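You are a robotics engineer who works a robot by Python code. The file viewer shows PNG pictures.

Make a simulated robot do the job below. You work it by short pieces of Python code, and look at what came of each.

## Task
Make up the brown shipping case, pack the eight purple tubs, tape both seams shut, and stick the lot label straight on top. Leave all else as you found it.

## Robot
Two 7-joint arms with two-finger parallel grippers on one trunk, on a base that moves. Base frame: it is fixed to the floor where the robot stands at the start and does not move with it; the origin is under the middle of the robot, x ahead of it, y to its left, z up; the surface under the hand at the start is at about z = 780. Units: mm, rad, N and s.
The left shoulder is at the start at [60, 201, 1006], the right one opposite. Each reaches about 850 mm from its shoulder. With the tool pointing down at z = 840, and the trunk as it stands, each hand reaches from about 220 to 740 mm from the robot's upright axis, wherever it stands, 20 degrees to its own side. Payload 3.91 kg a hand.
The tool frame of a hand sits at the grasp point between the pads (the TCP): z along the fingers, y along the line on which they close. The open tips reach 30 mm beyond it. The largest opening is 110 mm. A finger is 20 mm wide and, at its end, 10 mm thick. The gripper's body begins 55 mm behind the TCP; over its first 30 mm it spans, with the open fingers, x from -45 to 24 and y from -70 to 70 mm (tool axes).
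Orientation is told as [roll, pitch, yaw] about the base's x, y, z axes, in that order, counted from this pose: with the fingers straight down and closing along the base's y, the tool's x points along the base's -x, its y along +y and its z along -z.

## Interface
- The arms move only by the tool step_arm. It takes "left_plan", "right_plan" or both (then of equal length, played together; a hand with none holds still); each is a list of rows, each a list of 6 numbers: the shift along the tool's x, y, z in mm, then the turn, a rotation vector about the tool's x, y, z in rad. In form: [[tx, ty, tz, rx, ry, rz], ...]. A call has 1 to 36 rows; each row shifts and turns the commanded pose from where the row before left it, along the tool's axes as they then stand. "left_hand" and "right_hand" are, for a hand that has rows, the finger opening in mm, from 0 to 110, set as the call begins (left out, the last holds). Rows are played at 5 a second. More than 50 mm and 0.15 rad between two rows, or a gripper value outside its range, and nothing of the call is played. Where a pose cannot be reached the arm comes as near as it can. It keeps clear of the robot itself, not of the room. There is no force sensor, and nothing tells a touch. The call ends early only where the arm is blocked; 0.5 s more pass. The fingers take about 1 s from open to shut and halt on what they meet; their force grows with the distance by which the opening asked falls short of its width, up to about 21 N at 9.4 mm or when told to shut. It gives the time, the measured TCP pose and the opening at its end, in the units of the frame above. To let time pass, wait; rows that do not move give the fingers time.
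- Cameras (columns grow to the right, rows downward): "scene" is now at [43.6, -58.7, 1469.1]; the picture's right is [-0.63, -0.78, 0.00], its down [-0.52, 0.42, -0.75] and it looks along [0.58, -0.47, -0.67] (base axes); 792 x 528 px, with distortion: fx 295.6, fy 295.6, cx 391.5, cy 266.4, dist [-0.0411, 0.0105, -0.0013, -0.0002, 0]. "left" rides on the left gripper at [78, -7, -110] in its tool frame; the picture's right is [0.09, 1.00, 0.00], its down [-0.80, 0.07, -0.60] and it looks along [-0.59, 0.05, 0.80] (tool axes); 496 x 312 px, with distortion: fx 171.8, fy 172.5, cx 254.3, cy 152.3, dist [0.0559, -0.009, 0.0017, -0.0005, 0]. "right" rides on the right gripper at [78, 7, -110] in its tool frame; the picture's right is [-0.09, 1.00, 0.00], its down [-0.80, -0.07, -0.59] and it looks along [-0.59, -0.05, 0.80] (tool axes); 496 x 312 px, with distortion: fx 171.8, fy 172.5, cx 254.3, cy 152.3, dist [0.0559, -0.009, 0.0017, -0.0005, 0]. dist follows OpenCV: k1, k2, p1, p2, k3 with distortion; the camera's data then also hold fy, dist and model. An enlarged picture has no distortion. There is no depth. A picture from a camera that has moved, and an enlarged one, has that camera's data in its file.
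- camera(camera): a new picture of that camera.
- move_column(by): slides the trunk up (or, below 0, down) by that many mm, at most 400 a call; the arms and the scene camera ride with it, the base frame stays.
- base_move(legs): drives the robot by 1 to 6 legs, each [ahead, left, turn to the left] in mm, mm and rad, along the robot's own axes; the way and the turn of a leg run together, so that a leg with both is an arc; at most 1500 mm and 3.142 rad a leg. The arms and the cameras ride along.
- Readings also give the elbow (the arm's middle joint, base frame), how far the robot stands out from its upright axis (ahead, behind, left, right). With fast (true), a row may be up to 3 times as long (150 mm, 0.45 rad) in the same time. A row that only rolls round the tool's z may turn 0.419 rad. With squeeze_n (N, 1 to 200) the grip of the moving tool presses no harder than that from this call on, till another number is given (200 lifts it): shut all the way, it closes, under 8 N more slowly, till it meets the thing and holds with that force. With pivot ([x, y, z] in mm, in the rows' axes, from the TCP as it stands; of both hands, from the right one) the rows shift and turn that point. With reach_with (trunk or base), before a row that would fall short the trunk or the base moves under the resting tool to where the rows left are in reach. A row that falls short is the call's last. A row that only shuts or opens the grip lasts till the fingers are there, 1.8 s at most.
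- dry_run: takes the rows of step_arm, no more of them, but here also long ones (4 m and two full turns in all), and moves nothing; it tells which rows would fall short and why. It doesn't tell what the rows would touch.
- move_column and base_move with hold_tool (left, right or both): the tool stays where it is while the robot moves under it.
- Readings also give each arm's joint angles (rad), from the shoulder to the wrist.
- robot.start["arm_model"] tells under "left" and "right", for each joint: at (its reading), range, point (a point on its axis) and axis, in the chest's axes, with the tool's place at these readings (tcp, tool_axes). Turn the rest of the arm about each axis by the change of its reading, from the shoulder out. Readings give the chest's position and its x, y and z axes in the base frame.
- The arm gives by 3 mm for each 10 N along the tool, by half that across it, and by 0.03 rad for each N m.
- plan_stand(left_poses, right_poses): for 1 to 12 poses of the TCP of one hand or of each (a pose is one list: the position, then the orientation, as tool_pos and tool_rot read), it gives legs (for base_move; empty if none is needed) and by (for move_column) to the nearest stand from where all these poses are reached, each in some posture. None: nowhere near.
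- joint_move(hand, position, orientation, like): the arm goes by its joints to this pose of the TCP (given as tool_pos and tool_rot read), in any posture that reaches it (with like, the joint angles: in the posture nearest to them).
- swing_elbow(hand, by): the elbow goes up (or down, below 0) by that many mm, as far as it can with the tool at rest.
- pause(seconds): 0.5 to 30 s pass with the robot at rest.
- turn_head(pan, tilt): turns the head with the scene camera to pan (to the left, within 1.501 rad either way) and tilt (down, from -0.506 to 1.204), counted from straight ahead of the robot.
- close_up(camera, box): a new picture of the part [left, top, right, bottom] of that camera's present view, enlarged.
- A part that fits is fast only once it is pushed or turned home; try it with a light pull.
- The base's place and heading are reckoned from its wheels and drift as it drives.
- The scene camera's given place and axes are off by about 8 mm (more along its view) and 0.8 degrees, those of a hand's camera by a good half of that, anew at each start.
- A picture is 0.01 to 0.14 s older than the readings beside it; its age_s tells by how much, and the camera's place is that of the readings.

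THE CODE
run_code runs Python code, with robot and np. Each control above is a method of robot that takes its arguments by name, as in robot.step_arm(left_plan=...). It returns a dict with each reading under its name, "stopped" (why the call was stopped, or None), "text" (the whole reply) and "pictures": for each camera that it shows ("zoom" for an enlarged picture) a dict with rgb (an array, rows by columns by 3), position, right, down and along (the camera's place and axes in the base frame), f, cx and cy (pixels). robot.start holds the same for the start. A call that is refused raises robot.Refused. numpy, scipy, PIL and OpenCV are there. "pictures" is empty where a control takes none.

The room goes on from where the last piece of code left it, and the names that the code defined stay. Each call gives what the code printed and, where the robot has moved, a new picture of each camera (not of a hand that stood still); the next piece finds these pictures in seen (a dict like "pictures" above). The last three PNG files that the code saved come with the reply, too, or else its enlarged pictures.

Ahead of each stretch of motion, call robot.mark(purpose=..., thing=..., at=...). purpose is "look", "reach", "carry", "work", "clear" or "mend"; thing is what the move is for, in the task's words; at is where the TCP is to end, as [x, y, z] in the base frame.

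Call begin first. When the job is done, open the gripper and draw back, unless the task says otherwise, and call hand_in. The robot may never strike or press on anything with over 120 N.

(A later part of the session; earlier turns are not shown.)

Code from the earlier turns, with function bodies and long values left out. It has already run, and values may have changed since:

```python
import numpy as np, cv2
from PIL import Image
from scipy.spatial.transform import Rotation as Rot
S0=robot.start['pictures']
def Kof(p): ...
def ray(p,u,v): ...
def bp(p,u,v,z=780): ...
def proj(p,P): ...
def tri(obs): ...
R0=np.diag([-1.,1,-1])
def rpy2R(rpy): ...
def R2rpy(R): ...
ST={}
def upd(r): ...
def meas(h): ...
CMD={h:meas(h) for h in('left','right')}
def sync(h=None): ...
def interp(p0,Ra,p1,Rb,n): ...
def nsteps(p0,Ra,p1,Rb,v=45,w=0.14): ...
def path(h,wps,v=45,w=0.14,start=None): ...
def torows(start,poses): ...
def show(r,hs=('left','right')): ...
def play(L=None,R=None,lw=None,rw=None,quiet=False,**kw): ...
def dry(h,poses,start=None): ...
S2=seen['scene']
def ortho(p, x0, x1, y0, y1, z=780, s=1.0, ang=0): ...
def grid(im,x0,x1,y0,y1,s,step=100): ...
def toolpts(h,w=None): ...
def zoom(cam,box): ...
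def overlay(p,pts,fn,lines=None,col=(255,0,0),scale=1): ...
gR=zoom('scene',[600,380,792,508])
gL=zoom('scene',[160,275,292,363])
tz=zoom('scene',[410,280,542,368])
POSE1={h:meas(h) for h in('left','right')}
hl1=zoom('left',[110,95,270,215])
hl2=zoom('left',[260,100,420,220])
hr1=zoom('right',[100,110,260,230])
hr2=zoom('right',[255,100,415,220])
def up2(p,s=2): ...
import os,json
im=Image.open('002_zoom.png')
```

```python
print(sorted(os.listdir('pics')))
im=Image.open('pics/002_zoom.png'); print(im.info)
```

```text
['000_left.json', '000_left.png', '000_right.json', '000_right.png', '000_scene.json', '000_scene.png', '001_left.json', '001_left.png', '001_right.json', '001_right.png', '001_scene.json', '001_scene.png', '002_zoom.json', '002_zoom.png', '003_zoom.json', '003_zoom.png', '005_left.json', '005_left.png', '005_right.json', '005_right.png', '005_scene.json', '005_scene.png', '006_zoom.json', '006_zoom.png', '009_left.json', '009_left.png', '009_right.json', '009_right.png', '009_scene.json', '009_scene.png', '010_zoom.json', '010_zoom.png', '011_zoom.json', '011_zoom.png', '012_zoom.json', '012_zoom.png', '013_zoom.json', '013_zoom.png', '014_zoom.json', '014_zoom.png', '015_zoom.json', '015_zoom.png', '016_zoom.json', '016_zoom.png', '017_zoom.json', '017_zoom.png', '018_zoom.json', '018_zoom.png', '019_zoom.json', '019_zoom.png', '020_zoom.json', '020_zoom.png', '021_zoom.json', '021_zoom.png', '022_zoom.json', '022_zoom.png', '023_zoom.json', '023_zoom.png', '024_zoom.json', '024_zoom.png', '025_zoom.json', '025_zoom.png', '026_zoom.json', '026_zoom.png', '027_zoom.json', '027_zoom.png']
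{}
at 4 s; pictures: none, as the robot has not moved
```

```python
def loadpic(n):
    d=json.load(open(f'pics/{n}.json')); d['rgb']=np.array(Image.open(f'pics/{n}.png').convert('RGB')); return d
print(open('pics/002_zoom.json').read())
from scipy.optimize import least_squares
CAL={c:np.zeros(6) for c in('scene','left','right')}
def corr(p,cam,e=None):
    e=CAL[cam] if e is None else e
    C=np.stack([p['right'],p['down'],p['along']],1).astype(float)
    U,_,Vt=np.linalg.svd(C); C=U@Vt
    q=dict(p); q['position']=np.array(p['position'],float)+C@e[:3]
    C2=C@Rot.from_rotvec(e[3:]).as_matrix()
    q['right'],q['down'],q['along']=C2[:,0],C2[:,1],C2[:,2]
    return q
OBS=[] # (cam,pic,u,v,kind,key,pose,sigma)
def addT(cam,p,uv,key,pose,w=110.2,s=1,sig=1.5): OBS.append((cam,p,(uv[0]+.5)/s-.5,(uv[1]+.5)/s-.5,'T',(key,w),pose,sig))
def addW(cam,p,uv,key,s=1,sig=1.5): OBS.append((cam,p,(uv[0]+.5)/s-.5,(uv[1]+.5)/s-.5,'W',key,None,sig))
PL,PR=POSE1['left'],POSE1['right']
for p,cam,P,l in[(hl1,'left',PL,{'t+-':(496,96),'t--':(509,193),'s-a':(216,479),'s-b':(513,497)}),(hl2,'left',PL,{'t++':(407,127),'t-+':(374,220),'s+b':(441,516),'s+a':(709,533)}),
   (hr1,'right',PR,{'t+-':(523,114),'t--':(556,207),'s-a':(205,560),'s-b':(477,544)}),(hr2,'right',PR,{'t++':(412,111),'t-+':(399,211),'s+b':(390,555),'s+a':(692,538)})]:
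    for k,uv in l.items(): addT(cam,p,uv,k,P,s=2,sig=1.0)
for k,uv in{'s+a':(260,175),'s+b':(322,189),'s-b':(479,226),'s-a':(544,240),'t--':(354,236),'t+-':(379,287)}.items(): addT('scene',gR,uv,k,PR,sig=2)
for k,uv in{'s-a':(500,304),'s-b':(428,307),'s+b':(251,316),'t-+':(321,404),'t++':(298,454)}.items(): addT('scene',gL,uv,k,PL,sig=2)
for k,uv in{'nr':(44,203),'sl_s':(784,266),'sl_l':(768,259)}.items(): addW('right',hr1,uv,k,s=2)
for k,uv in{'nl':(447,346),'nlb':(446,329)}.items(): addW('right',hr2,uv,k,s=2)
p19=loadpic('019_zoom');p20=loadpic('020_zoom');p02=loadpic('002_zoom');p16=loadpic('016_zoom')
for k,uv in{'nl':(75,227),'nlb':(68,243),'sl_s':(688,445),'sl_l':(711,466)}.items(): addW('scene',p19,uv,k,sig=2.5)
addW('scene',p20,(109,77),'fl',sig=2.5); addW('scene',p20,(643,219),'fs_s',sig=2.5)
for k,uv in{'fl':(335,246),'nl':(425,430),'fs_s':(469,199),'nr':(781,282)}.items(): addW('scene',p02,uv,k,sig=1.5)
addW('scene',gR,(651,306),'nr',sig=2.5)
WZ={'nlb':(783,3)}
def toolfeat(key,w,g):
    if key[0]=='t': return np.array([(1 if key[1]=='+' else -1)*g[4],(1 if key[2]=='+' else -1)*w/2,g[5]])
    return np.array([g[0],(1 if key[1]=='+' else -1)*(g[1] if key[2]=='a' else g[2]),g[3]])
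def fit(verbose=True):
    global GF,WP
    keys=sorted({o[5] for o in OBS if o[4]=='W'})
    x0=np.r_[np.zeros(18),[24,50,27,-62,10,30],np.concatenate([bp(*[(o[1],o[2],o[3]) for o in OBS if o[4]=='W' and o[5]==k][0],790) for k in keys])]
    cams=['scene','left','right']
    def res(x,det=False):
        e={c:x[6*i:6*i+6] for i,c in enumerate(cams)}; g=x[18:24]; W={k:x[24+3*i:27+3*i] for i,k in enumerate(keys)}
        out=[]
        for cam,p,u,v,kind,key,pose,sig in OBS:
            P=W[key] if kind=='W' else pose[0]+pose[1]@toolfeat(*key,g)
            d=proj(corr(p,cam,e[cam]),P)[0]-[u,v]
            if det: print(cam,key,d)
            out+=list(d/sig)
        out+=list(e['scene'][:3]/7)+list(e['scene'][3:]/0.012)
        for c in('left','right'): out+=list(e[c][:3]/4)+list(e[c][3:]/0.007)
        out+=[(g[0]-24)/1.5,(g[4]-10)/0.5,(g[5]-30)/0.7]
        for k in keys: 
            z,s=WZ.get(k,(790,30)); out.append((W[k][2]-z)/s)
        return np.array(out)
    s=least_squares(res,x0,x_scale=np.r_[np.tile([1,1,1,.002,.002,.002],3),np.ones(len(x0)-18)],loss='soft_l1',f_scale=2)
    if verbose: res(s.x,True)
    for i,c in enumerate(cams): CAL[c]=s.x[6*i:6*i+6]; print(c,s.x[6*i:6*i+3],np.degrees(s.x[6*i+3:6*i+6]))
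    GF=s.x[18:24]; WP={k:s.x[24+3*i:27+3*i] for i,k in enumerate(keys)}
    print(GF,WP,s.cost)
fit()
```

```text
{"position": [43.6, -58.7, 1469.1], "right": [-0.6252, -0.7805, 0.0002], "down": [-0.5203, 0.4166, -0.7455], "along": [0.5817, -0.4661, -0.6666], "f": 843.4, "cx": 561.7, "cy": 221.2, "age_s": 0.072}
left ('t+-', 110.2) [-0.34 -0.62]
left ('t--', 110.2) [0.03 1.56]
left ('s-a', 110.2) [ 0.12 -0.35]
left ('s-b', 110.2) [0.02 0.18]
left ('t++', 110.2) [ 0.02 -0.43]
left ('t-+', 110.2) [-0.14  0.14]
left ('s+b', 110.2) [ 0.05 -0.02]
left ('s+a', 110.2) [-0.03  0.08]
right ('t+-', 110.2) [ 0.16 -0.03]
right ('t--', 110.2) [ 0.22 -0.22]
right ('s-a', 110.2) [ 0.02 -0.11]
right ('s-b', 110.2) [-0.04  0.1 ]
right ('t++', 110.2) [-0.17  0.14]
right ('t-+', 110.2) [-0.36 -0.12]
right ('s+b', 110.2) [0.08 0.12]
right ('s+a', 110.2) [-0.01 -0.02]
scene ('s+a', 110.2) [-0.2  -0.25]
scene ('s+b', 110.2) [0.22 0.23]
scene ('s-b', 110.2) [-0.14 -0.46]
scene ('s-a', 110.2) [1.11 0.9 ]
scene ('t--', 110.2) [0.58 1.37]
scene ('t+-', 110.2) [-2.46 -1.83]
scene ('s-a', 110.2) [-0.15 -0.06]
scene ('s-b', 110.2) [-0.11  0.34]
scene ('s+b', 110.2) [ 0.5  -0.34]
scene ('t-+', 110.2) [-0.22  0.46]
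scene ('t++', 110.2) [ 0.27 -0.56]
right nr [-0.22 -0.43]
right sl_s [-0.17  0.73]
right sl_l [ 0.09 -0.37]
right nl [-0.01 -0.59]
right nlb [0.76 0.1 ]
scene nl [ 1.36 -0.95]
scene nlb [ 0.87 -0.15]
scene sl_s [-0.39  0.74]
scene sl_l [ 0.2  -0.38]
scene fl [0.12 0.19]
scene fs_s [0.21 0.42]
scene fl [-0.26 -0.1 ]
scene nl [-0.85  1.  ]
scene fs_s [-0.64 -0.29]
scene nr [-0.6  -0.54]
scene nr [-0.16  0.07]
scene [  7.91  -2.31 -11.2 ] [0.79 0.31 0.07]
left [-1.05  0.17  5.27] [-0.23 -0.24 -0.29]
right [ 2.46 -5.37  5.93] [0.5  0.08 0.23]
[ 22.63  45.84  25.17 -62.85   9.42  29.56] {'fl': array([ 792.1 , -321.98,  781.7 ]), 'fs_s': array([ 775.31, -505.53,  772.13]), 'nl': array([ 494.35, -263.68,  784.11]), 'nlb': array([ 490.55, -262.46,  779.3 ]), 'nr': array([ 411.59, -696.22,  782.79]), 'sl_l': array([ 456.3 , -439.33,  789.29]), 'sl_s': array([ 461.14, -434.28,  789.29])} 13.900885377911615
at 4 s; pictures: none, as the robot has not moved
```

```python
print(ST['stands out'])
def zoom(cam,box):
    p=robot.close_up(camera=cam,box=[float(b) for b in box])['pictures']['zoom']
    q=corr(p,cam); q['raw']=p; return q
def cam(c):
    p=robot.camera(camera=c)['pictures'][c]; q=corr(p,c); q['raw']=p; return q
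c2=corr(S2,'scene'); c0=corr(S0['scene'],'scene')
for n,(p,uv) in dict(fl=(c2,(259,275)),fr=(c0,(508,313)),br=(c0,(403,202)),bl=(c2,(377,185)),f2=(c2,(660,474)),base=(c2,(400,478))).items():
    print(n,bp(p,*uv,778),bp(p,*uv,300) if n=='base' else '')
A0=-0.268
a=ortho(c2,300,1300,-700,900,z=778,s=0.7,ang=A0)
Image.fromarray(grid(a,300,1300,-700,900,0.7)).save('o1.png')
a=ortho(c0,300,1300,-700,900,z=778,s=0.7,ang=A0)
Image.fromarray(grid(a,300,1300,-700,900,0.7)).save('o2.png')
a=ortho(corr(loadpic('015_zoom'),'scene'),800,1100,-450,0,z=778+55,s=2,ang=A0)
Image.fromarray(grid(a,800,1100,-450,0,2,50)).save('o3.png')
```

```text
[381.0, 287.0, 452.0, 463.0]
fl [647.22 626.16 778.  ] 
fr [ 263.01 -710.61  778.  ] 
br [ 991.47 -909.74  778.  ] 
bl [1377.03  415.87  778.  ] 
f2 [ 324.67 -483.22  778.  ] 
base [197.48  29.17 778.  ] [295.38  40.31 300.  ]
at 4 s; pictures: o1.png, o2.png, o3.png
```

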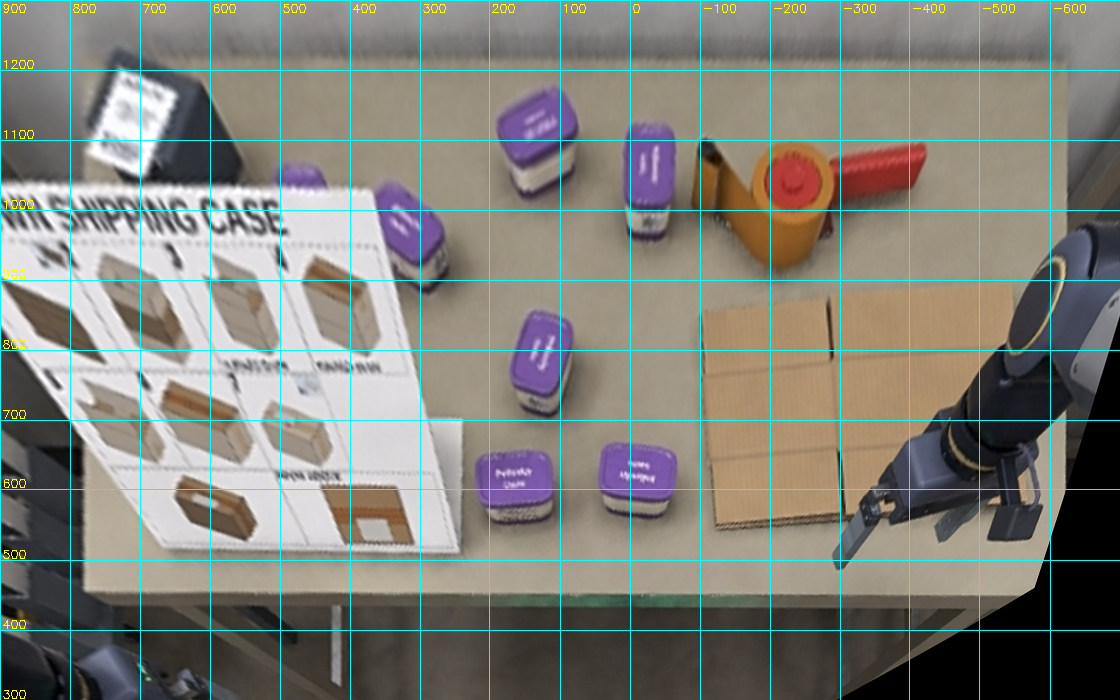

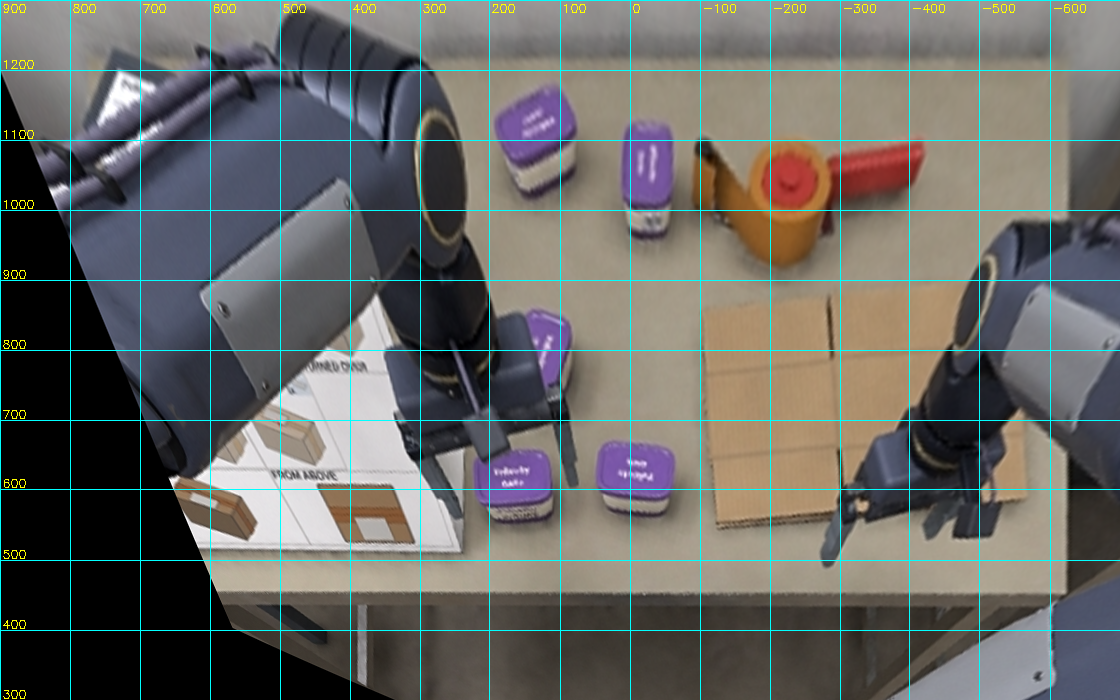

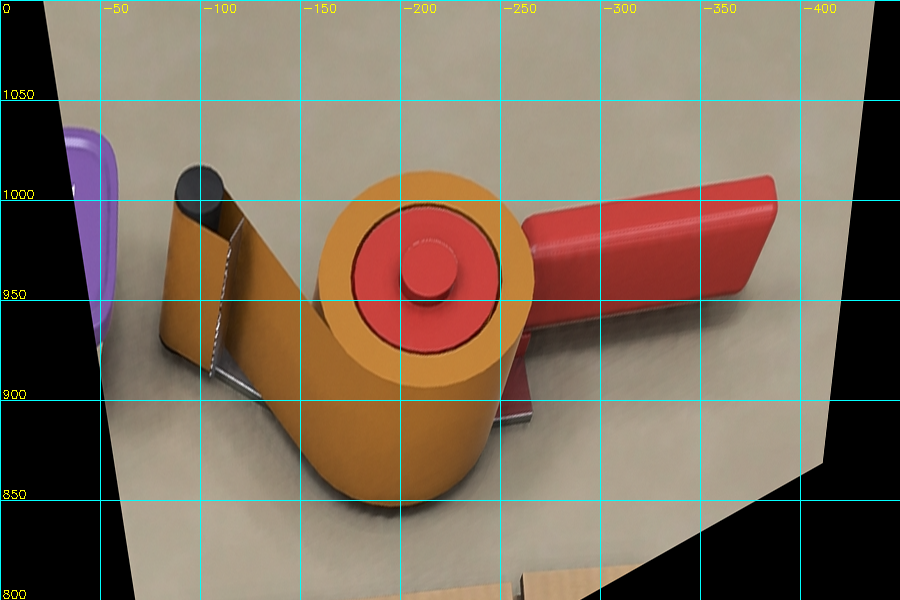

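```python
RT=Rot.from_euler('z',A0).as_matrix()
def T2B(p): return RT@np.array(p,float)
def B2T(p): return np.array(p,float)@RT
im=c0['rgb'][290:470,400:560]
Image.fromarray(cv2.resize(im,None,fx=4,fy=4,interpolation=cv2.INTER_CUBIC)).save('o1.png')
print(B2T(bp(c0,451,408,0)),B2T(bp(c2,317,379,0)))
```

```text
[ 506.62 -576.5     0.  ] [505.95 728.92   0.  ]
at 4 s; pictures: o1.png
```

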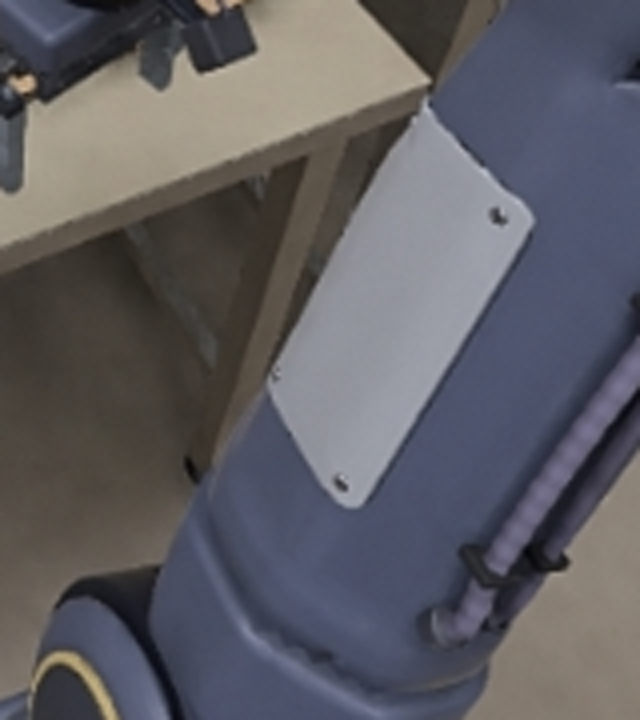

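```python
AM=robot.start['arm_model']
def chest():
    return np.array(ST['chest position'],float),np.array(ST['chest axes'],float).T
def fk(h,q,ch=None,full=False):
    m=AM[h]; R=np.eye(3); t=np.zeros(3); pts=[];axs=[]
    for i in range(7):
        a=np.array(m['axis'][i]);a=a/np.linalg.norm(a);p=np.array(m['point'][i])
        pts.append(R@p+t);axs.append(R@a)
        Ri=Rot.from_rotvec(a*(q[i]-m['at'][i])).as_matrix()
        t=t+R@(p-Ri@p); R=R@Ri
    cp,cR=ch or chest()
    P=cp+cR@(R@np.array(m['tcp'])+t); Q=cR@R@np.array(m['tool_axes']).T
    if full: return P,Q,np.array(pts)@cR.T+cp,np.array(axs)@cR.T
    return P,Q
for h in('left','right'):
    P,Q=fk(h,ST[h+'_joint angles']); print(P,meas(h)[0],R2rpy(Q))
robot.mark(purpose='reach',thing='brown shipping case',at=[330,-790,950])
r=upd(robot.base_move(legs=[[122,-310,-0.268]])); print(r['text'])
r=upd(robot.turn_head(pan=0.0,tilt=0.9)); sync()
```

```text
[ 291.62  381.16 1000.25] [ 292.   381.6 1000.2] [-0.   0.   0.3]
[ 330.83 -393.13  951.05] [ 331.4 -392.4  949.3] [ 0.  0. -0.]
time_s: 6.9
left_tool_pos: [463.2, -41.8, 1001.1]
left_tool_rot: [-0.001, 0.002, 0.031]
left_width: 110.2
left_joint angles: [-0.199, -0.166, -0.531, 1.988, -0.443, 1.215, 0.112]
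left_elbow: [170.6, -16.1, 1312.1]
right_tool_pos: [295.8, -796.7, 950.1]
right_tool_rot: [0.002, 0.002, -0.269]
right_width: 110.3
right_joint angles: [0.398, 0.049, -0.047, 1.955, -0.37, 1.016, -0.267]
right_elbow: [67.9, -660.2, 1319.2]
trunk travel left (down, up): [-450.0, 140.0]
robot x, y, heading: [81.1, -330.8, -0.267]
stands out: [381.0, 287.0, 451.0, 463.0]
chest position: [80.5, -330.6, 1006.5]
chest axes: [[0.964, -0.2658, -0.0009], [0.2658, 0.964, 0.0002], [0.0008, -0.0004, 1.0]]
head pan, tilt: [0.25, 0.75]
at 8 s; pictures: scene, right, left
```

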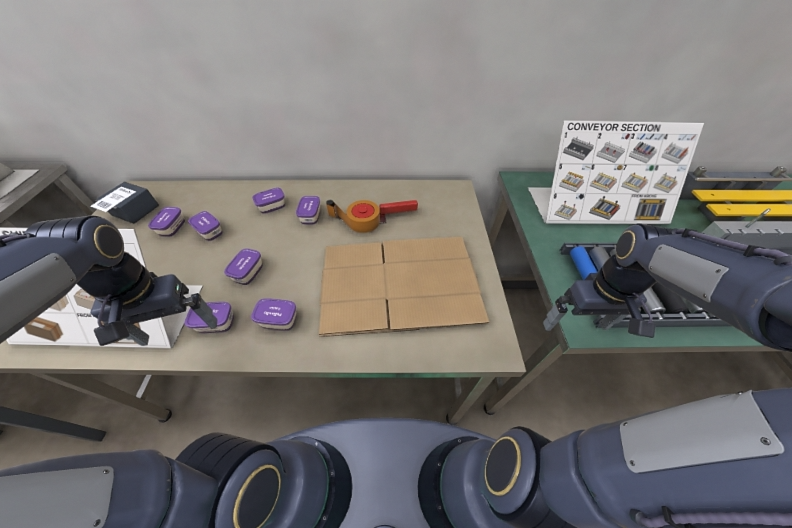

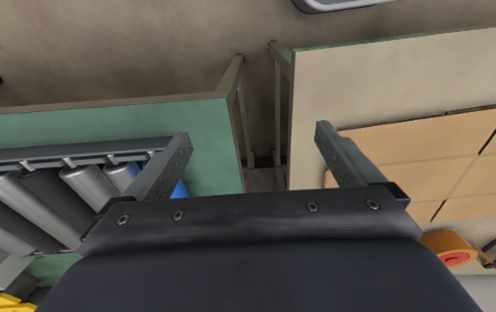

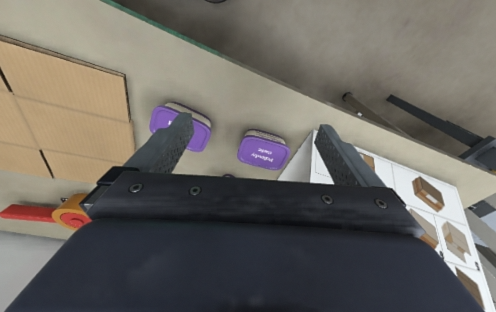

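```python
S3=corr(seen['scene'],'scene'); S3['raw']=seen['scene']
POSE2={h:meas(h) for h in('left','right')}
zg=zoom('scene',[318,180,428,253])
zc3=zoom('scene',[305,225,500,355])
zt3=zoom('scene',[130,175,335,340])
```

```text
at 8 s; pictures: 031_zoom.png, 032_zoom.png, 033_zoom.png
```

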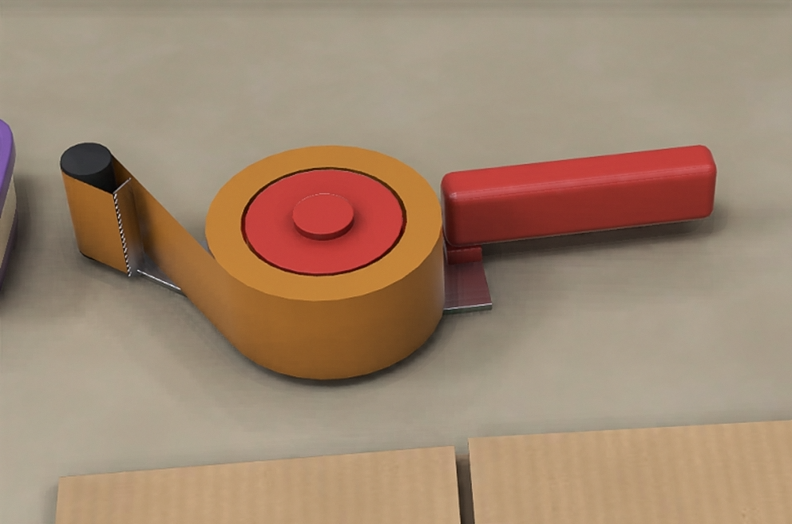

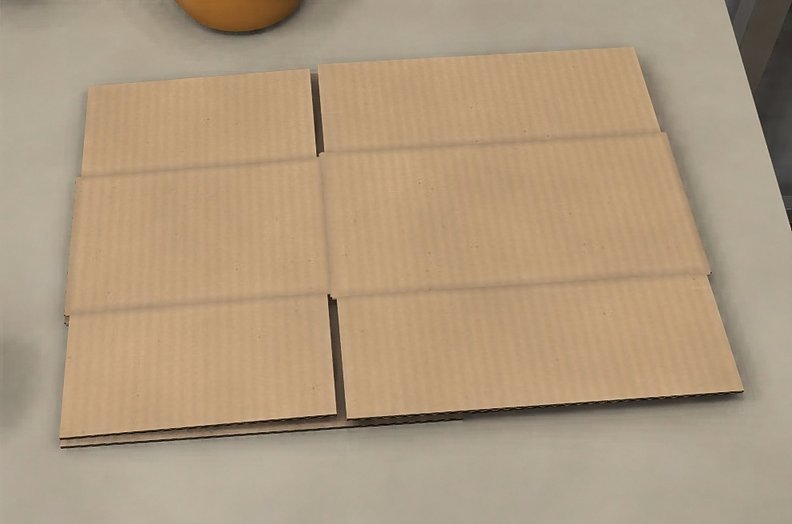

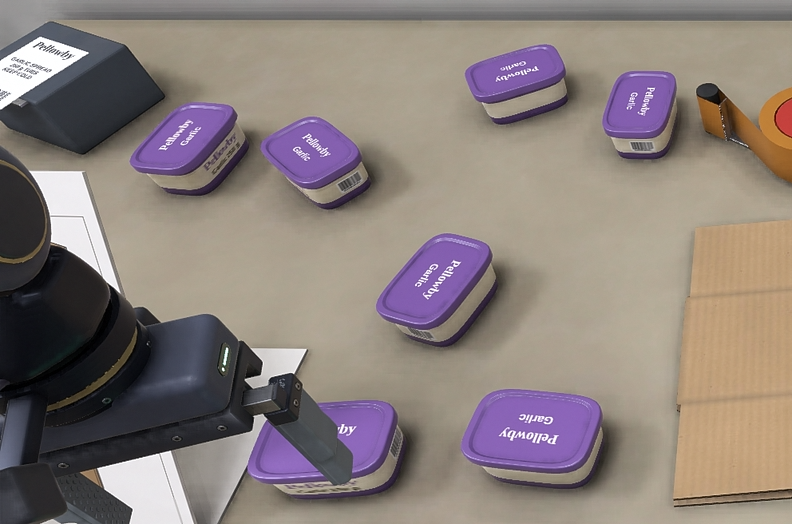

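```python
gL2=zoom('scene',[90,265,222,353]); gR2=zoom('scene',[535,260,667,348])
hl3=zoom('left',[0,25,160,195]); hr3=zoom('right',[325,85,496,235])
Image.fromarray(gL2['rgb']).save('g1.png');Image.fromarray(gR2['rgb']).save('g2.png')
Image.fromarray(np.hstack([up2(hl3),up2(hr3)])).save('g3.png')
```

```text
at 8 s; pictures: g1.png, g2.png, g3.png
```

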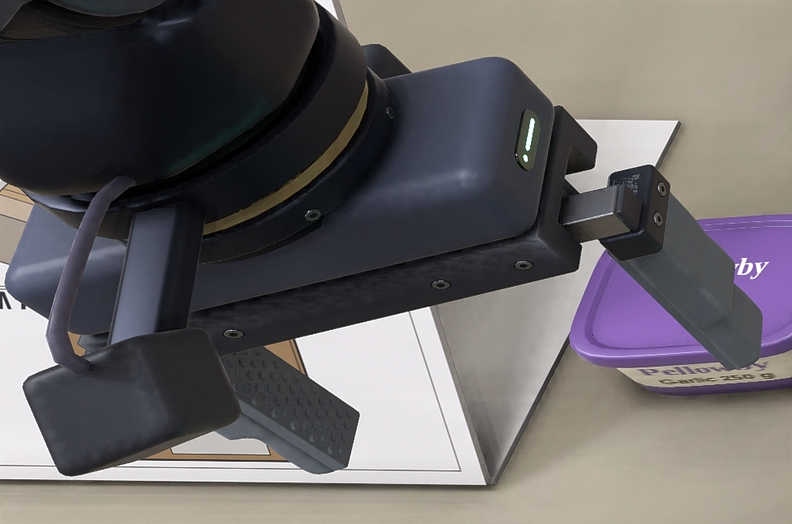

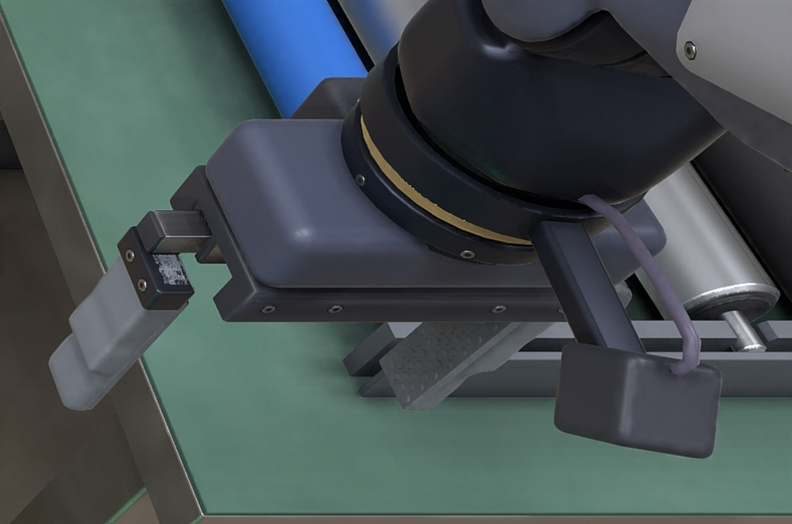

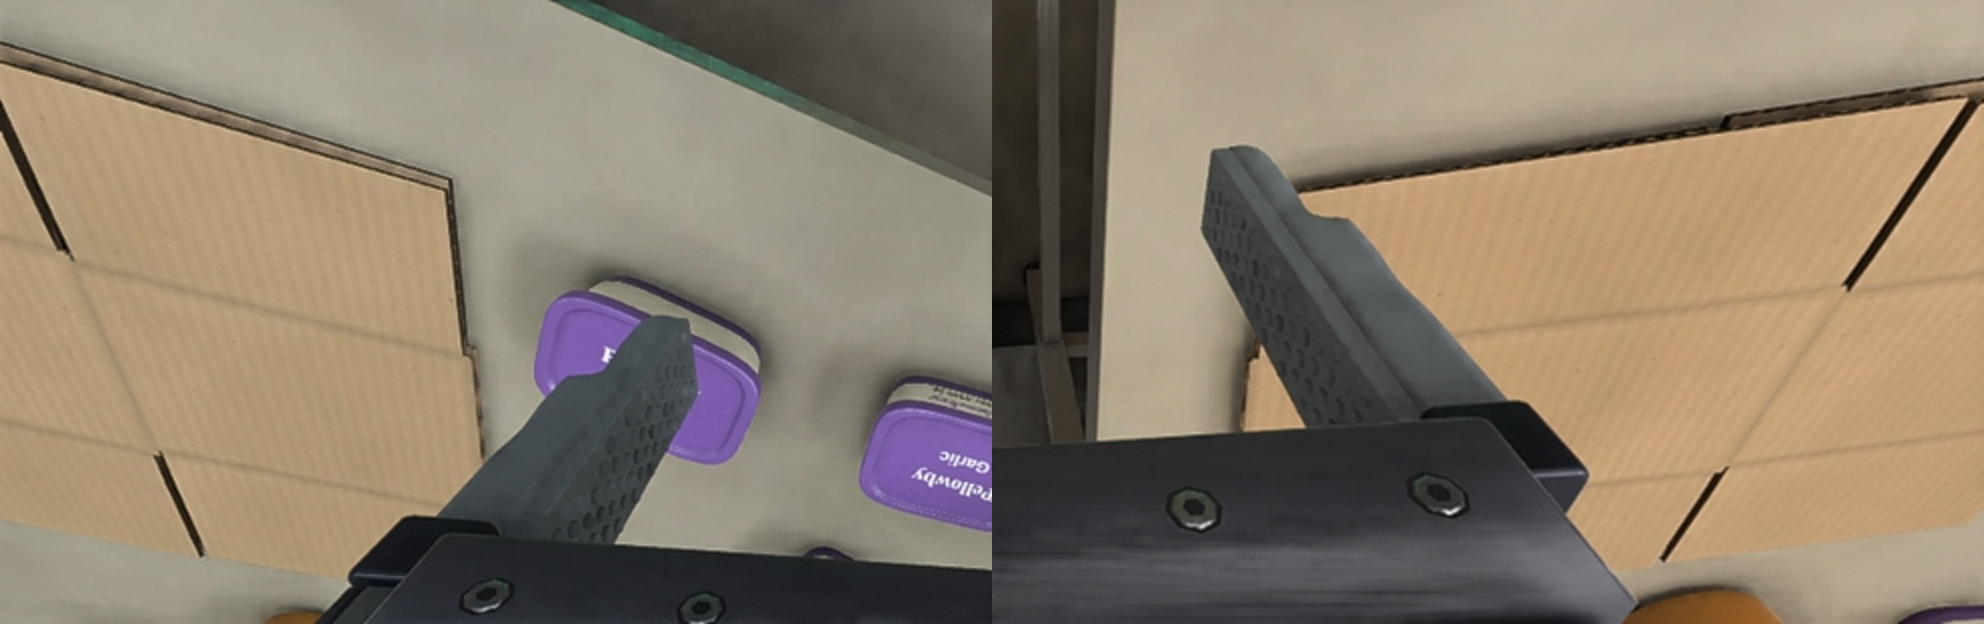

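```python
for o in OBS:
    o[1]['stand']=0
def addT(cam,p,uv,key,pose,w=110.2,s=1,sig=1.5):
    p=p.get('raw',p); p['stand']=STAND; OBS.append((cam,p,(uv[0]+.5)/s-.5,(uv[1]+.5)/s-.5,'T',(key,w),pose,sig))
def addW(cam,p,uv,key,s=1,sig=1.5):
    p=p.get('raw',p); p.setdefault('stand',STAND); OBS.append((cam,p,(uv[0]+.5)/s-.5,(uv[1]+.5)/s-.5,'W',key,None,sig))
STAND=1
for k,uv in{'s-a':(523,265),'s-b':(441,285),'s+b':(234,333),'t-+':(359,414),'t++':(346,467)}.items(): addT('scene',gL2,uv,k,POSE2['left'],sig=2.5)
for k,uv in{'s+a':(268,310),'s+b':(335,309),'s-b':(499,309),'t--':(379,358),'t+-':(405,409)}.items(): addT('scene',gR2,uv,k,POSE2['right'],sig=2.5)
for k,uv in{'nl':(444,191),'nlb':(452,179),'fs_s':(204,555)}.items(): addW('left',hl3,uv,k,s=2,sig=1)
for k,uv in{'sl_l':(974,99),'fs_s':(673,561),'bl':(736,116)}.items(): addW('right',hr3,uv,k,s=2,sig=1)
for k,uv in{'fl':(88,86),'fs_s':(309,69),'fr':(633,47),'nr':(743,391),'nl':(60,437),'nlb':(61,446),'sl_s':(335,413),'sl_l':(346,418),'bl':(462,419)}.items(): addW('scene',zc3,uv,k,sig=1.5)
p16['stand']=0; addW('scene',p16,(627,193),'fr')
addW('right',hr1,(574,225),'bl',s=2)
p15=loadpic('015_zoom');p15['stand']=0
for k,(a,b) in{'roller':((113,156),(86,161)),'hub':((330,258),(323,214)),'plate':((438,378),(491,305)),'blade_t':((137,187),(113,194)),'blade_b':((106,249),(129,275))}.items():
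    addW('scene',p15,a,k,sig=2);addW('scene',zg,b,k,sig=2)
WZ={'roller':(835,30),'hub':(840,30),'blade_t':(835,30),'nlb':(781,6)}
def fit(verbose=True):
    global GF,WP,ODO
    keys=sorted({o[5] for o in OBS if o[4]=='W'}); nk=len(keys)
    x0=np.r_[np.zeros(18),[24,50,27,-62,10,30],np.concatenate([bp(*[(o[1],o[2],o[3]) for o in OBS if o[4]=='W' and o[5]==k][0],790) for k in keys]),np.zeros(3)]
    cams=['scene','left','right']
    def res(x,det=False):
        e={c:x[6*i:6*i+6] for i,c in enumerate(cams)}; g=x[18:24]; W={k:x[24+3*i:27+3*i] for i,k in enumerate(keys)}; od=x[-3:]
        Ro=Rot.from_euler('z',od[2]/1000).as_matrix()
        out=[]
        for cam,p,u,v,kind,key,pose,sig in OBS:
            if kind=='W':
                P=W[key]
                if p['stand']==0: P=Ro@P+[od[0],od[1],0]
            else: P=pose[0]+pose[1]@toolfeat(*key,g)
            d=proj(corr(p,cam,e[cam]),P)[0]-[u,v]
            if det and np.abs(d).max()>1.5: print(cam,key,d)
            out+=list(d/sig)
        out+=list(e['scene'][:3]/7)+list(e['scene'][3:]/0.012)
        for c in('left','right'): out+=list(e[c][:3]/4)+list(e[c][3:]/0.007)
        out+=[(g[0]-24)/1.5,(g[4]-10)/0.5,(g[5]-30)/0.7]+list(od/10)
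        for k in keys: 
            z,s=WZ.get(k,(790,30)); out.append((W[k][2]-z)/s)
        return np.array(out)
    s=least_squares(res,x0,x_scale=np.r_[np.tile([1,1,1,.002,.002,.002],3),np.ones(len(x0)-18)],loss='soft_l1',f_scale=2)
    if verbose: res(s.x,True)
    for i,c in enumerate(cams): CAL[c]=s.x[6*i:6*i+6]; print(c,s.x[6*i:6*i+3],np.degrees(s.x[6*i+3:6*i+6]))
    GF=s.x[18:24]; WP={k:s.x[24+3*i:27+3*i] for i,k in enumerate(keys)}; ODO=s.x[-3:]
    print(GF,ODO,s.cost)
    for k in keys: print(k,B2T(WP[k]))
fit()
```

```text
scene ('s-a', 110.2) [1.16 2.27]
scene ('t--', 110.2) [0.44 2.01]
scene ('t+-', 110.2) [-2.6  -1.04]
scene nl [ 1.89 -1.32]
scene fs_s [-1.94  0.19]
scene ('t-+', 110.2) [-0.55 -1.85]
scene ('s+a', 110.2) [ 0.36 -3.91]
scene ('s+b', 110.2) [ 0.11 -2.96]
scene ('s-b', 110.2) [-1.33 -3.06]
scene ('t+-', 110.2) [-1.53 -3.69]
scene [  8.24  -3.23 -11.42] [0.74 0.28 0.06]
left [-1.23  0.25  4.97] [-0.28 -0.14 -0.33]
right [ 2.46 -5.36  5.6 ] [0.4  0.09 0.27]
[ 22.72  45.84  25.18 -63.2    9.44  29.21] [-1.2   1.88  2.62] 23.510836654357973
bl [ 563.22 -379.46  777.59]
blade_b [ 977.85 -119.43  785.89]
blade_t [ 979.47 -118.77  833.53]
fl [ 846.35 -103.61  785.57]
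fr [ 882.29 -535.67  792.53]
fs_s [ 859.65 -277.54  791.29]
hub [ 961.66 -216.67  836.92]
nl [ 548.   -126.35  784.66]
nlb [ 544.38 -126.24  778.88]
nr [ 576.16 -559.32  789.85]
plate [ 959.76 -292.48  782.95]
roller [1002.92 -103.39  833.63]
sl_l [ 557.92 -305.86  789.24]
sl_s [ 560.35 -299.15  790.64]
at 8 s; pictures: none, as the robot has not moved
```

```python
ZT=777.
zc3=corr(zc3['raw'],'scene')
for n,uv,z in[('crease far L',(77,177),784),('crease near L',(65,315),784),('crease far R',(666,132),792),('crease near R',(711,273),791)]: print(n,B2T(bp(zc3,*uv,z)))
def unit(v): v=np.array(v,float); return v/np.linalg.norm(v)
def frame(z,x=None,y=None):
    z=unit(z)
    if x is not None:
        x=np.array(x,float);x=unit(x-z*(x@z));y=np.cross(z,x)
    else:
        y=np.array(y,float);y=unit(y-z*(y@z));x=np.cross(y,z)
    return np.stack([x,y,z],1)
def TB(p,R): return (RT@np.array(p,float),RT@R)
def BT(P): return (P[0]@RT,RT.T@P[1])
def Rz(a): return Rot.from_euler('z',a).as_matrix()
def Rax(ax,a): return Rot.from_rotvec(unit(ax)*a).as_matrix()
def down(yaw): return Rz(yaw)@R0
from scipy.interpolate import PchipInterpolator,CubicSpline
from scipy.spatial.transform import Slerp
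def dense(h,wps,start=None,blend=40):
    # T-frame way points (p,R[,speed]); corners rounded; gives dense poses and a time for each (in rows)
    s=start or BT(CMD[h]); ps=[np.array(s[0],float)];Rs=[s[1]];vs=[]
    for w in wps:
        ps.append(np.array(w[0],float));Rs.append(Rs[-1] if w[1] is None else w[1]);vs.append(w[2] if len(w)>2 else 45)
    ps=np.array(ps); n=len(ps)
    ang=[Rot.from_matrix(Rs[i].T@Rs[i+1]).magnitude() for i in range(n-1)]
    seg=np.array([max(np.linalg.norm(ps[i+1]-ps[i]),ang[i]*320,1e-3) for i in range(n-1)])
    S=np.r_[0,np.cumsum(seg)]; sl=Slerp(S,Rot.from_matrix(np.array(Rs)))
    ss=np.linspace(0,S[-1],max(3,int(S[-1]/1.5)))
    P=np.stack([np.interp(ss,S,ps[:,k]) for k in range(3)],1); Q=sl(ss)
    for i in range(1,n-1):
        b=min(blend,seg[i-1]/2,seg[i]/2)
        if b<=1: continue
        m=(ss>S[i]-b)&(ss<S[i]+b); t=((ss[m]-S[i]+b)/(2*b))[:,None]
        a=ps[i]+(ps[i-1]-ps[i])*b/seg[i-1]; c=ps[i]+(ps[i+1]-ps[i])*b/seg[i]
        P[m]=(1-t)**2*a+2*t*(1-t)*ps[i]+t*t*c
    v=np.array(vs)[np.clip(np.searchsorted(S,ss[1:])-1,0,n-2)]
    d=np.maximum(np.linalg.norm(np.diff(P,axis=0),axis=1),(Q[:-1].inv()*Q[1:]).magnitude()*320)
    return P,Q,np.r_[0,np.cumsum(d/v+1e-9)]
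def sample(D,n=None):
    P,Q,t=D; n=max(n or 0,int(np.ceil(t[-1]-1e-4)),1)
    ts=np.minimum(np.arange(1,n+1)*t[-1]/n,t[-1]); Qs=Slerp(t,Q)(ts).as_matrix()
    return [TB([np.interp(x,t,P[:,k]) for k in range(3)],Qs[i]) for i,x in enumerate(ts)]
def plan(L=None,R=None,blend=40,sl=None,sr=None):
    DL=dense('left',L,sl,blend) if L else None; DR=dense('right',R,sr,blend) if R else None
    n=int(np.ceil(max(D[2][-1] for D in(DL,DR) if D)-1e-4))
    return (sample(DL,n) if DL else None),(sample(DR,n) if DR else None)
def show(r,hs=('left','right')):
    for h in hs:
        p,R=BT(meas(h)); pc,Rc=BT(CMD[h])
        print(h,'T',np.round(p,1),'z',R[:,2],'x',R[:,0],'w',ST[h+'_width'],'| err',np.round(p-pc,1),np.round(Rot.from_matrix(R@Rc.T).as_rotvec(),3).tolist(),'\n   q',ST[h+'_joint angles'],'elb',np.round(B2T(ST[h+'_elbow'])))
    print('t',ST['time_s'],'stopped',r.get('stopped'),'chest',B2T(ST['chest position']))
def dry2(L=None,R=None):
    a={}
    for h,P in(('left',L),('right',R)):
        if P:
            k=int(np.ceil(len(P)/36)); Q=P[::-1][::k][::-1]
            a[h+'_plan']=torows(CMD[h],Q)
    r=robot.dry_run(**a); print(r['text']); return r
def mark(purpose,thing,pT): robot.mark(purpose=purpose,thing=thing,at=[float(round(x)) for x in T2B(pT)])
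ca=0.073; ea=np.array([np.cos(ca),np.sin(ca),0]); ed=np.array([np.sin(ca),-np.cos(ca),0]); ez=np.array([0,0,1.])
FL=np.array([699,-111.5,ZT]); CL,CW=261.,180.
def poseL(tilt,gap=0,dz=0):
    R=frame(-ez*np.cos(tilt)+ed*np.sin(tilt),x=-ed)
    edge=FL-ed*gap+ez*(20*np.sin(tilt)+dz)
    return edge-R@np.array([-10,0,30.]),R
def poseR(th,tilt,comp=0,up=0,lift=0):
    R=frame(-ez*np.cos(tilt)+ed*np.sin(tilt),x=ed)
    c=FL+ed*(CL+CW*np.cos(th)-comp)+ez*(CW*np.sin(th)+2+lift)
    return c-R@np.array([-10,0,30.-11-up]),R
th0=np.radians(3.4)
pl,Rl=poseL(0,gap=5,dz=1); pr,Rr=poseR(th0,0,comp=-6)
print(pl,pr)
L,R=plan(L=[(pl+[0,10,90],Rl),(pl+[0,0,30],Rl,30),(pl,Rl,15)],R=[(pr+[0,-10,90],Rr),(pr+[0,0,30],Rr,30),(pr,Rr,15)])
L2=[TB(*poseL(np.radians(t))) for t in(0,0,15,38)];R2=[TB(*poseR(np.radians(a),np.radians(t))) for a,t in((10,0),(35,8),(60,15),(100,22))]
dry2(L+L2,R+R2); print(len(L))
```

```text
crease far L [ 756.59 -107.38  784.  ]
crease near L [ 637.63 -116.22  784.  ]
crease far R [ 792.84 -546.81  792.  ]
crease near R [ 665.99 -556.05  791.  ]
[697.91 -96.54 808.  ] [ 732.31 -566.97  808.68]
every row is in reach
17
at 8 s; pictures: scene
```

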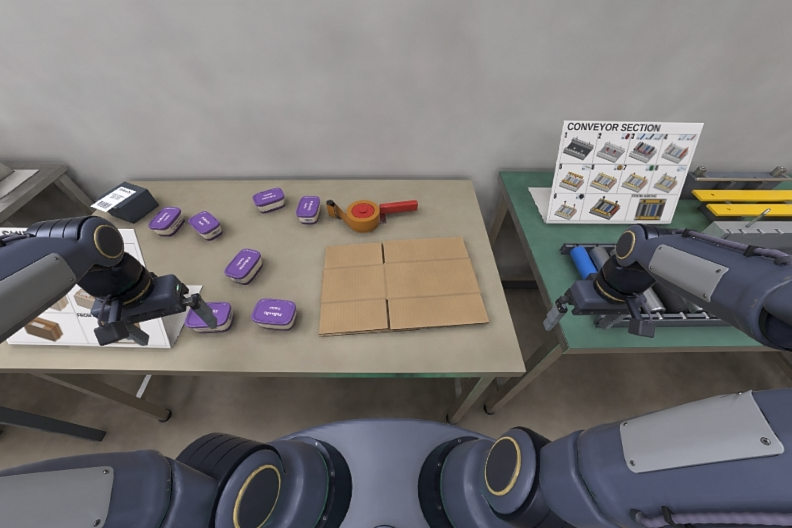

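```python
FL=np.array([697.5,-111.5,ZT])
pl,Rl=poseL(0,gap=5,dz=1); pr,Rr=poseR(th0,0,comp=-6)
L,R=plan(L=[(pl+[0,10,90],Rl),(pl+[0,0,25],Rl,30),(pl,Rl,10)],R=[(pr+[0,-10,90],Rr),(pr+[0,0,25],Rr,30),(pr,Rr,10)])
mark('reach','brown shipping case',pr)
r=play(L,R,lw=70,rw=70)
a=zoom('scene',[285,225,375,325]); b=zoom('scene',[440,210,530,310])
```

```text
left T [695.5 -93.9 810.4] z [-0. -0. -1.] x [-0.07  1.    0.  ] w 69.8 | err [-0.9  2.7  2.4] [-0.0, 0.001, -0.0] 
   q [-0.124, 0.829, -0.182, 1.532, -0.3, 0.81, -1.285] elb [ 472.  -47. 1231.]
right T [ 729.7 -566.9  809.1] z [-0. -0. -1.] x [ 0.07 -1.    0.  ] w 69.7 | err [-1.1  0.   0.4] [-0.0, 0.002, -0.003] 
   q [0.248, 0.876, 0.218, 1.344, -0.63, 0.993, -1.384] elb [ 478. -632. 1186.]
t 11.9 stopped None chest [ 166.61 -296.67 1005.6 ]
at 12 s; pictures: scene, right, left, 041_zoom.png, 042_zoom.png
```

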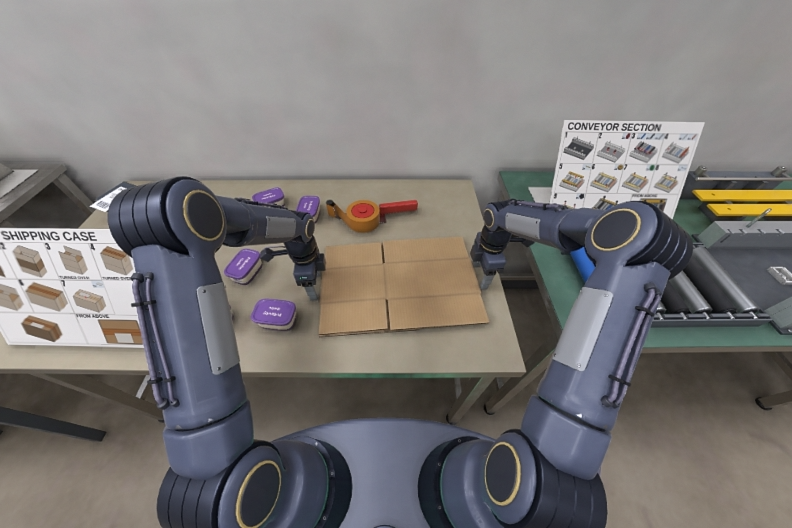

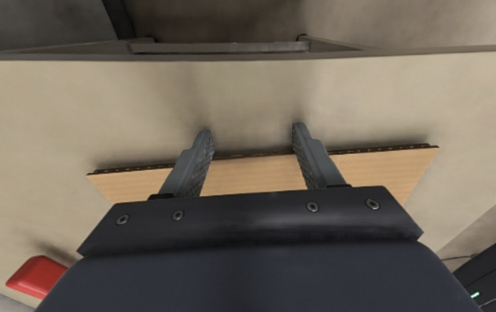

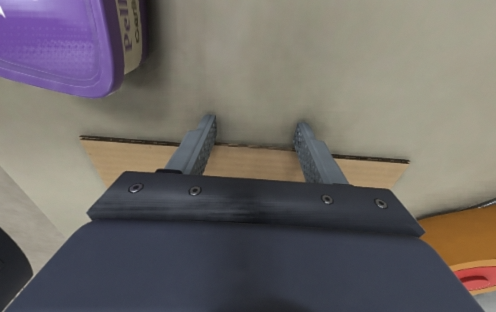

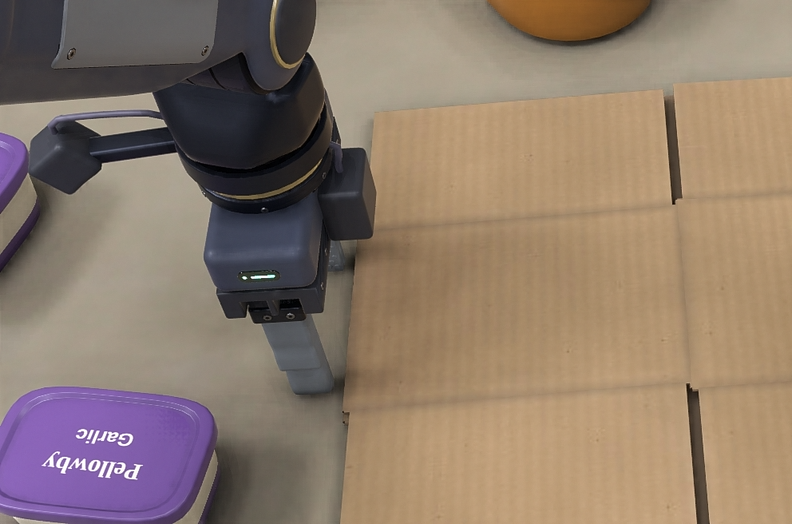

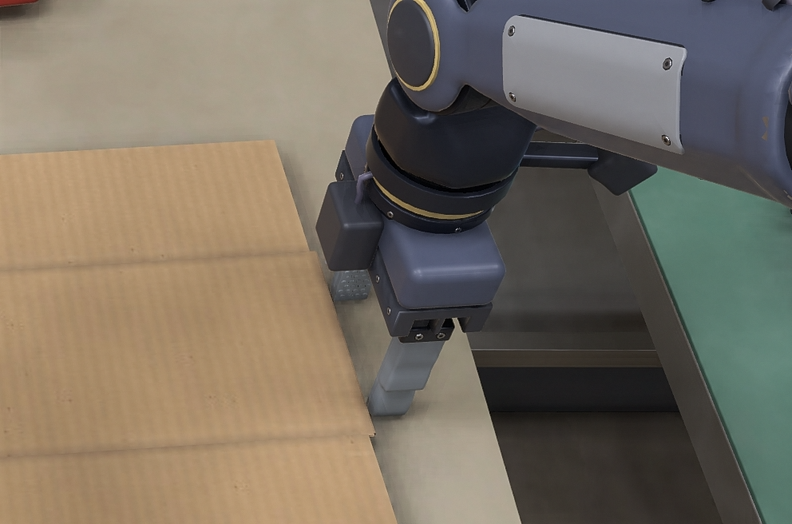

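```python
hl=zoom('left',[170,95,340,195]); hr=zoom('right',[170,100,340,200])
def toolpts(h,w=None):
    p,R=meas(h); w=ST[h+'_width'] if w is None else w
    return p+np.array([[x,s*(w/2),29.3] for s in(1,-1) for x in(-9.5,9.5)])@R.T
overlay(hl,toolpts('left'),'g1.png',scale=2);overlay(hr,toolpts('right'),'g2.png',scale=2)
overlay(a,np.vstack([toolpts('left')]),'g3.png')
```

```text
at 12 s; pictures: g1.png, g2.png, g3.png
```

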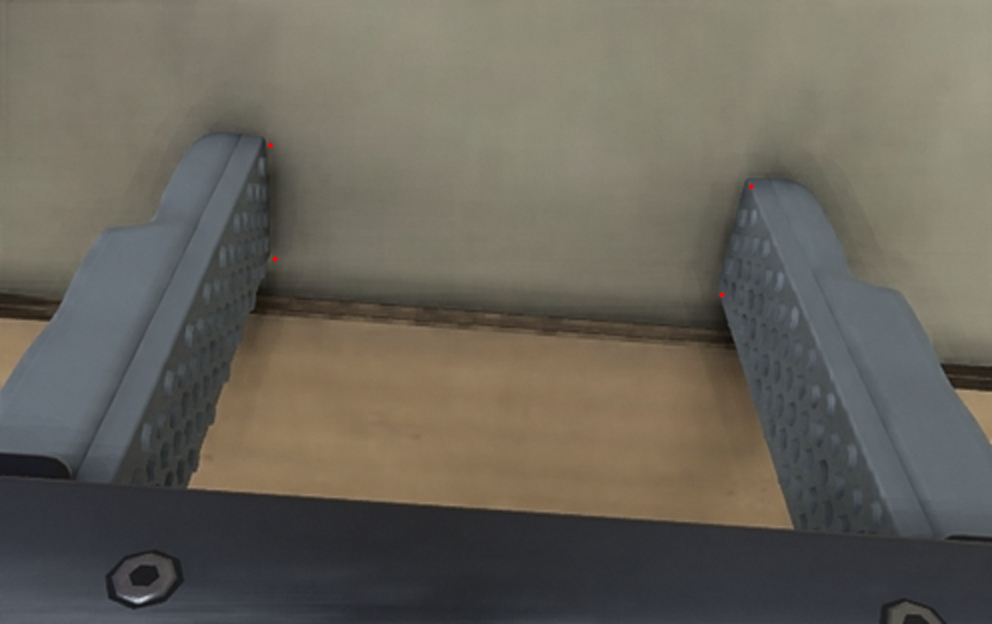

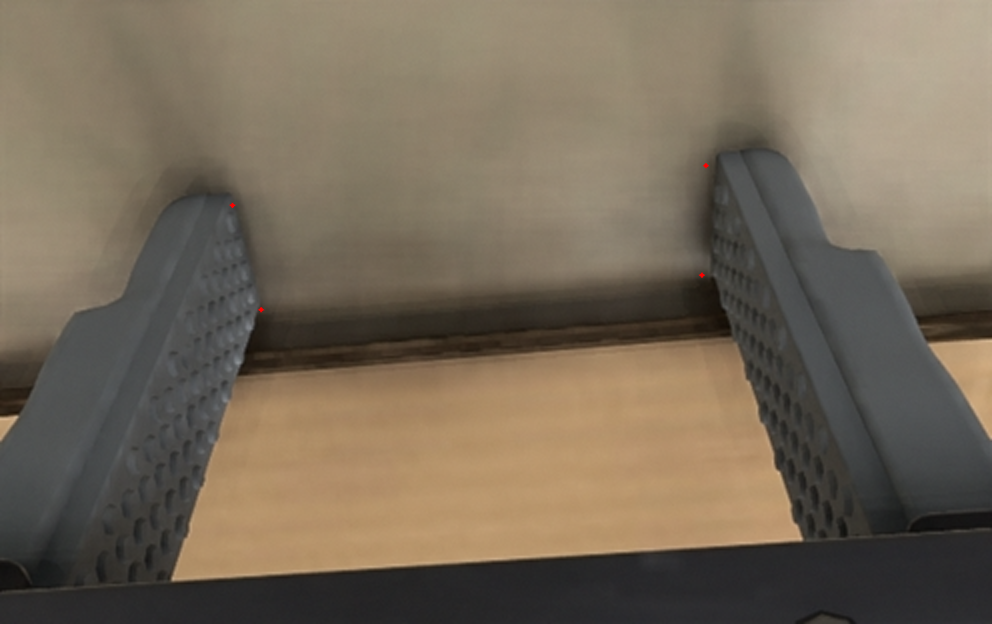

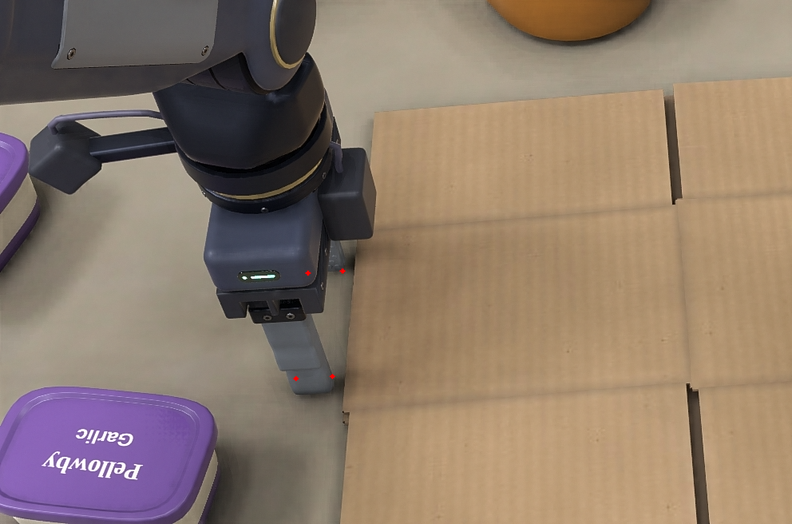

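```python
def bpT(p,u,v,z,s=1): return B2T(bp(p,(u+.5)/s-.5,(v+.5)/s-.5,z))
for z in(776,779,782,785): print(z,'L bottom',bpT(hl,490,312,z,2),'L top',bpT(hl,490,333,z,2),'scene',bpT(a,351,310,z))
for z in(784,787,790,793): print(z,'R bottom',bpT(hr,490,333,z,2),'R top',bpT(hr,490,356,z,2),'scene',bpT(b,343,350,z))
print(B2T(toolpts('left')),B2T(toolpts('right')))
```

```text
776 L bottom [ 696.14 -113.63  776.  ] L top [ 696.83 -117.84  776.  ] scene [ 707.62 -108.25  776.  ]
779 L bottom [ 695.82 -111.61  779.  ] L top [ 696.5  -115.73  779.  ] scene [ 705.48 -109.11  779.  ]
782 L bottom [ 695.5  -109.58  782.  ] L top [ 696.17 -113.61  782.  ] scene [ 703.33 -109.97  782.  ]
785 L bottom [ 695.18 -107.56  785.  ] L top [ 695.84 -111.5   785.  ] scene [ 701.18 -110.83  785.  ]
784 R bottom [ 727.3 -552.5  784. ] R top [ 727.4  -547.94  784.  ] scene [ 726.89 -552.14  784.  ]
787 R bottom [ 727.28 -554.72  787.  ] R top [ 727.37 -550.26  787.  ] scene [ 724.63 -551.05  787.  ]
790 R bottom [ 727.25 -556.93  790.  ] R top [ 727.34 -552.59  790.  ] scene [ 722.37 -549.97  790.  ]
793 R bottom [ 727.22 -559.15  793.  ] R top [ 727.31 -554.91  793.  ] scene [ 720.12 -548.88  793.  ]
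[[ 730.96 -100.82  781.07]
 [ 729.58  -81.87  781.07]
 [ 661.34 -105.9   781.13]
 [ 659.96  -86.95  781.13]] [[ 694.18 -559.89  779.87]
 [ 695.51 -578.84  779.87]
 [ 763.71 -555.    779.73]
 [ 765.04 -573.95  779.73]]
at 12 s; pictures: none, as the robot has not moved
```

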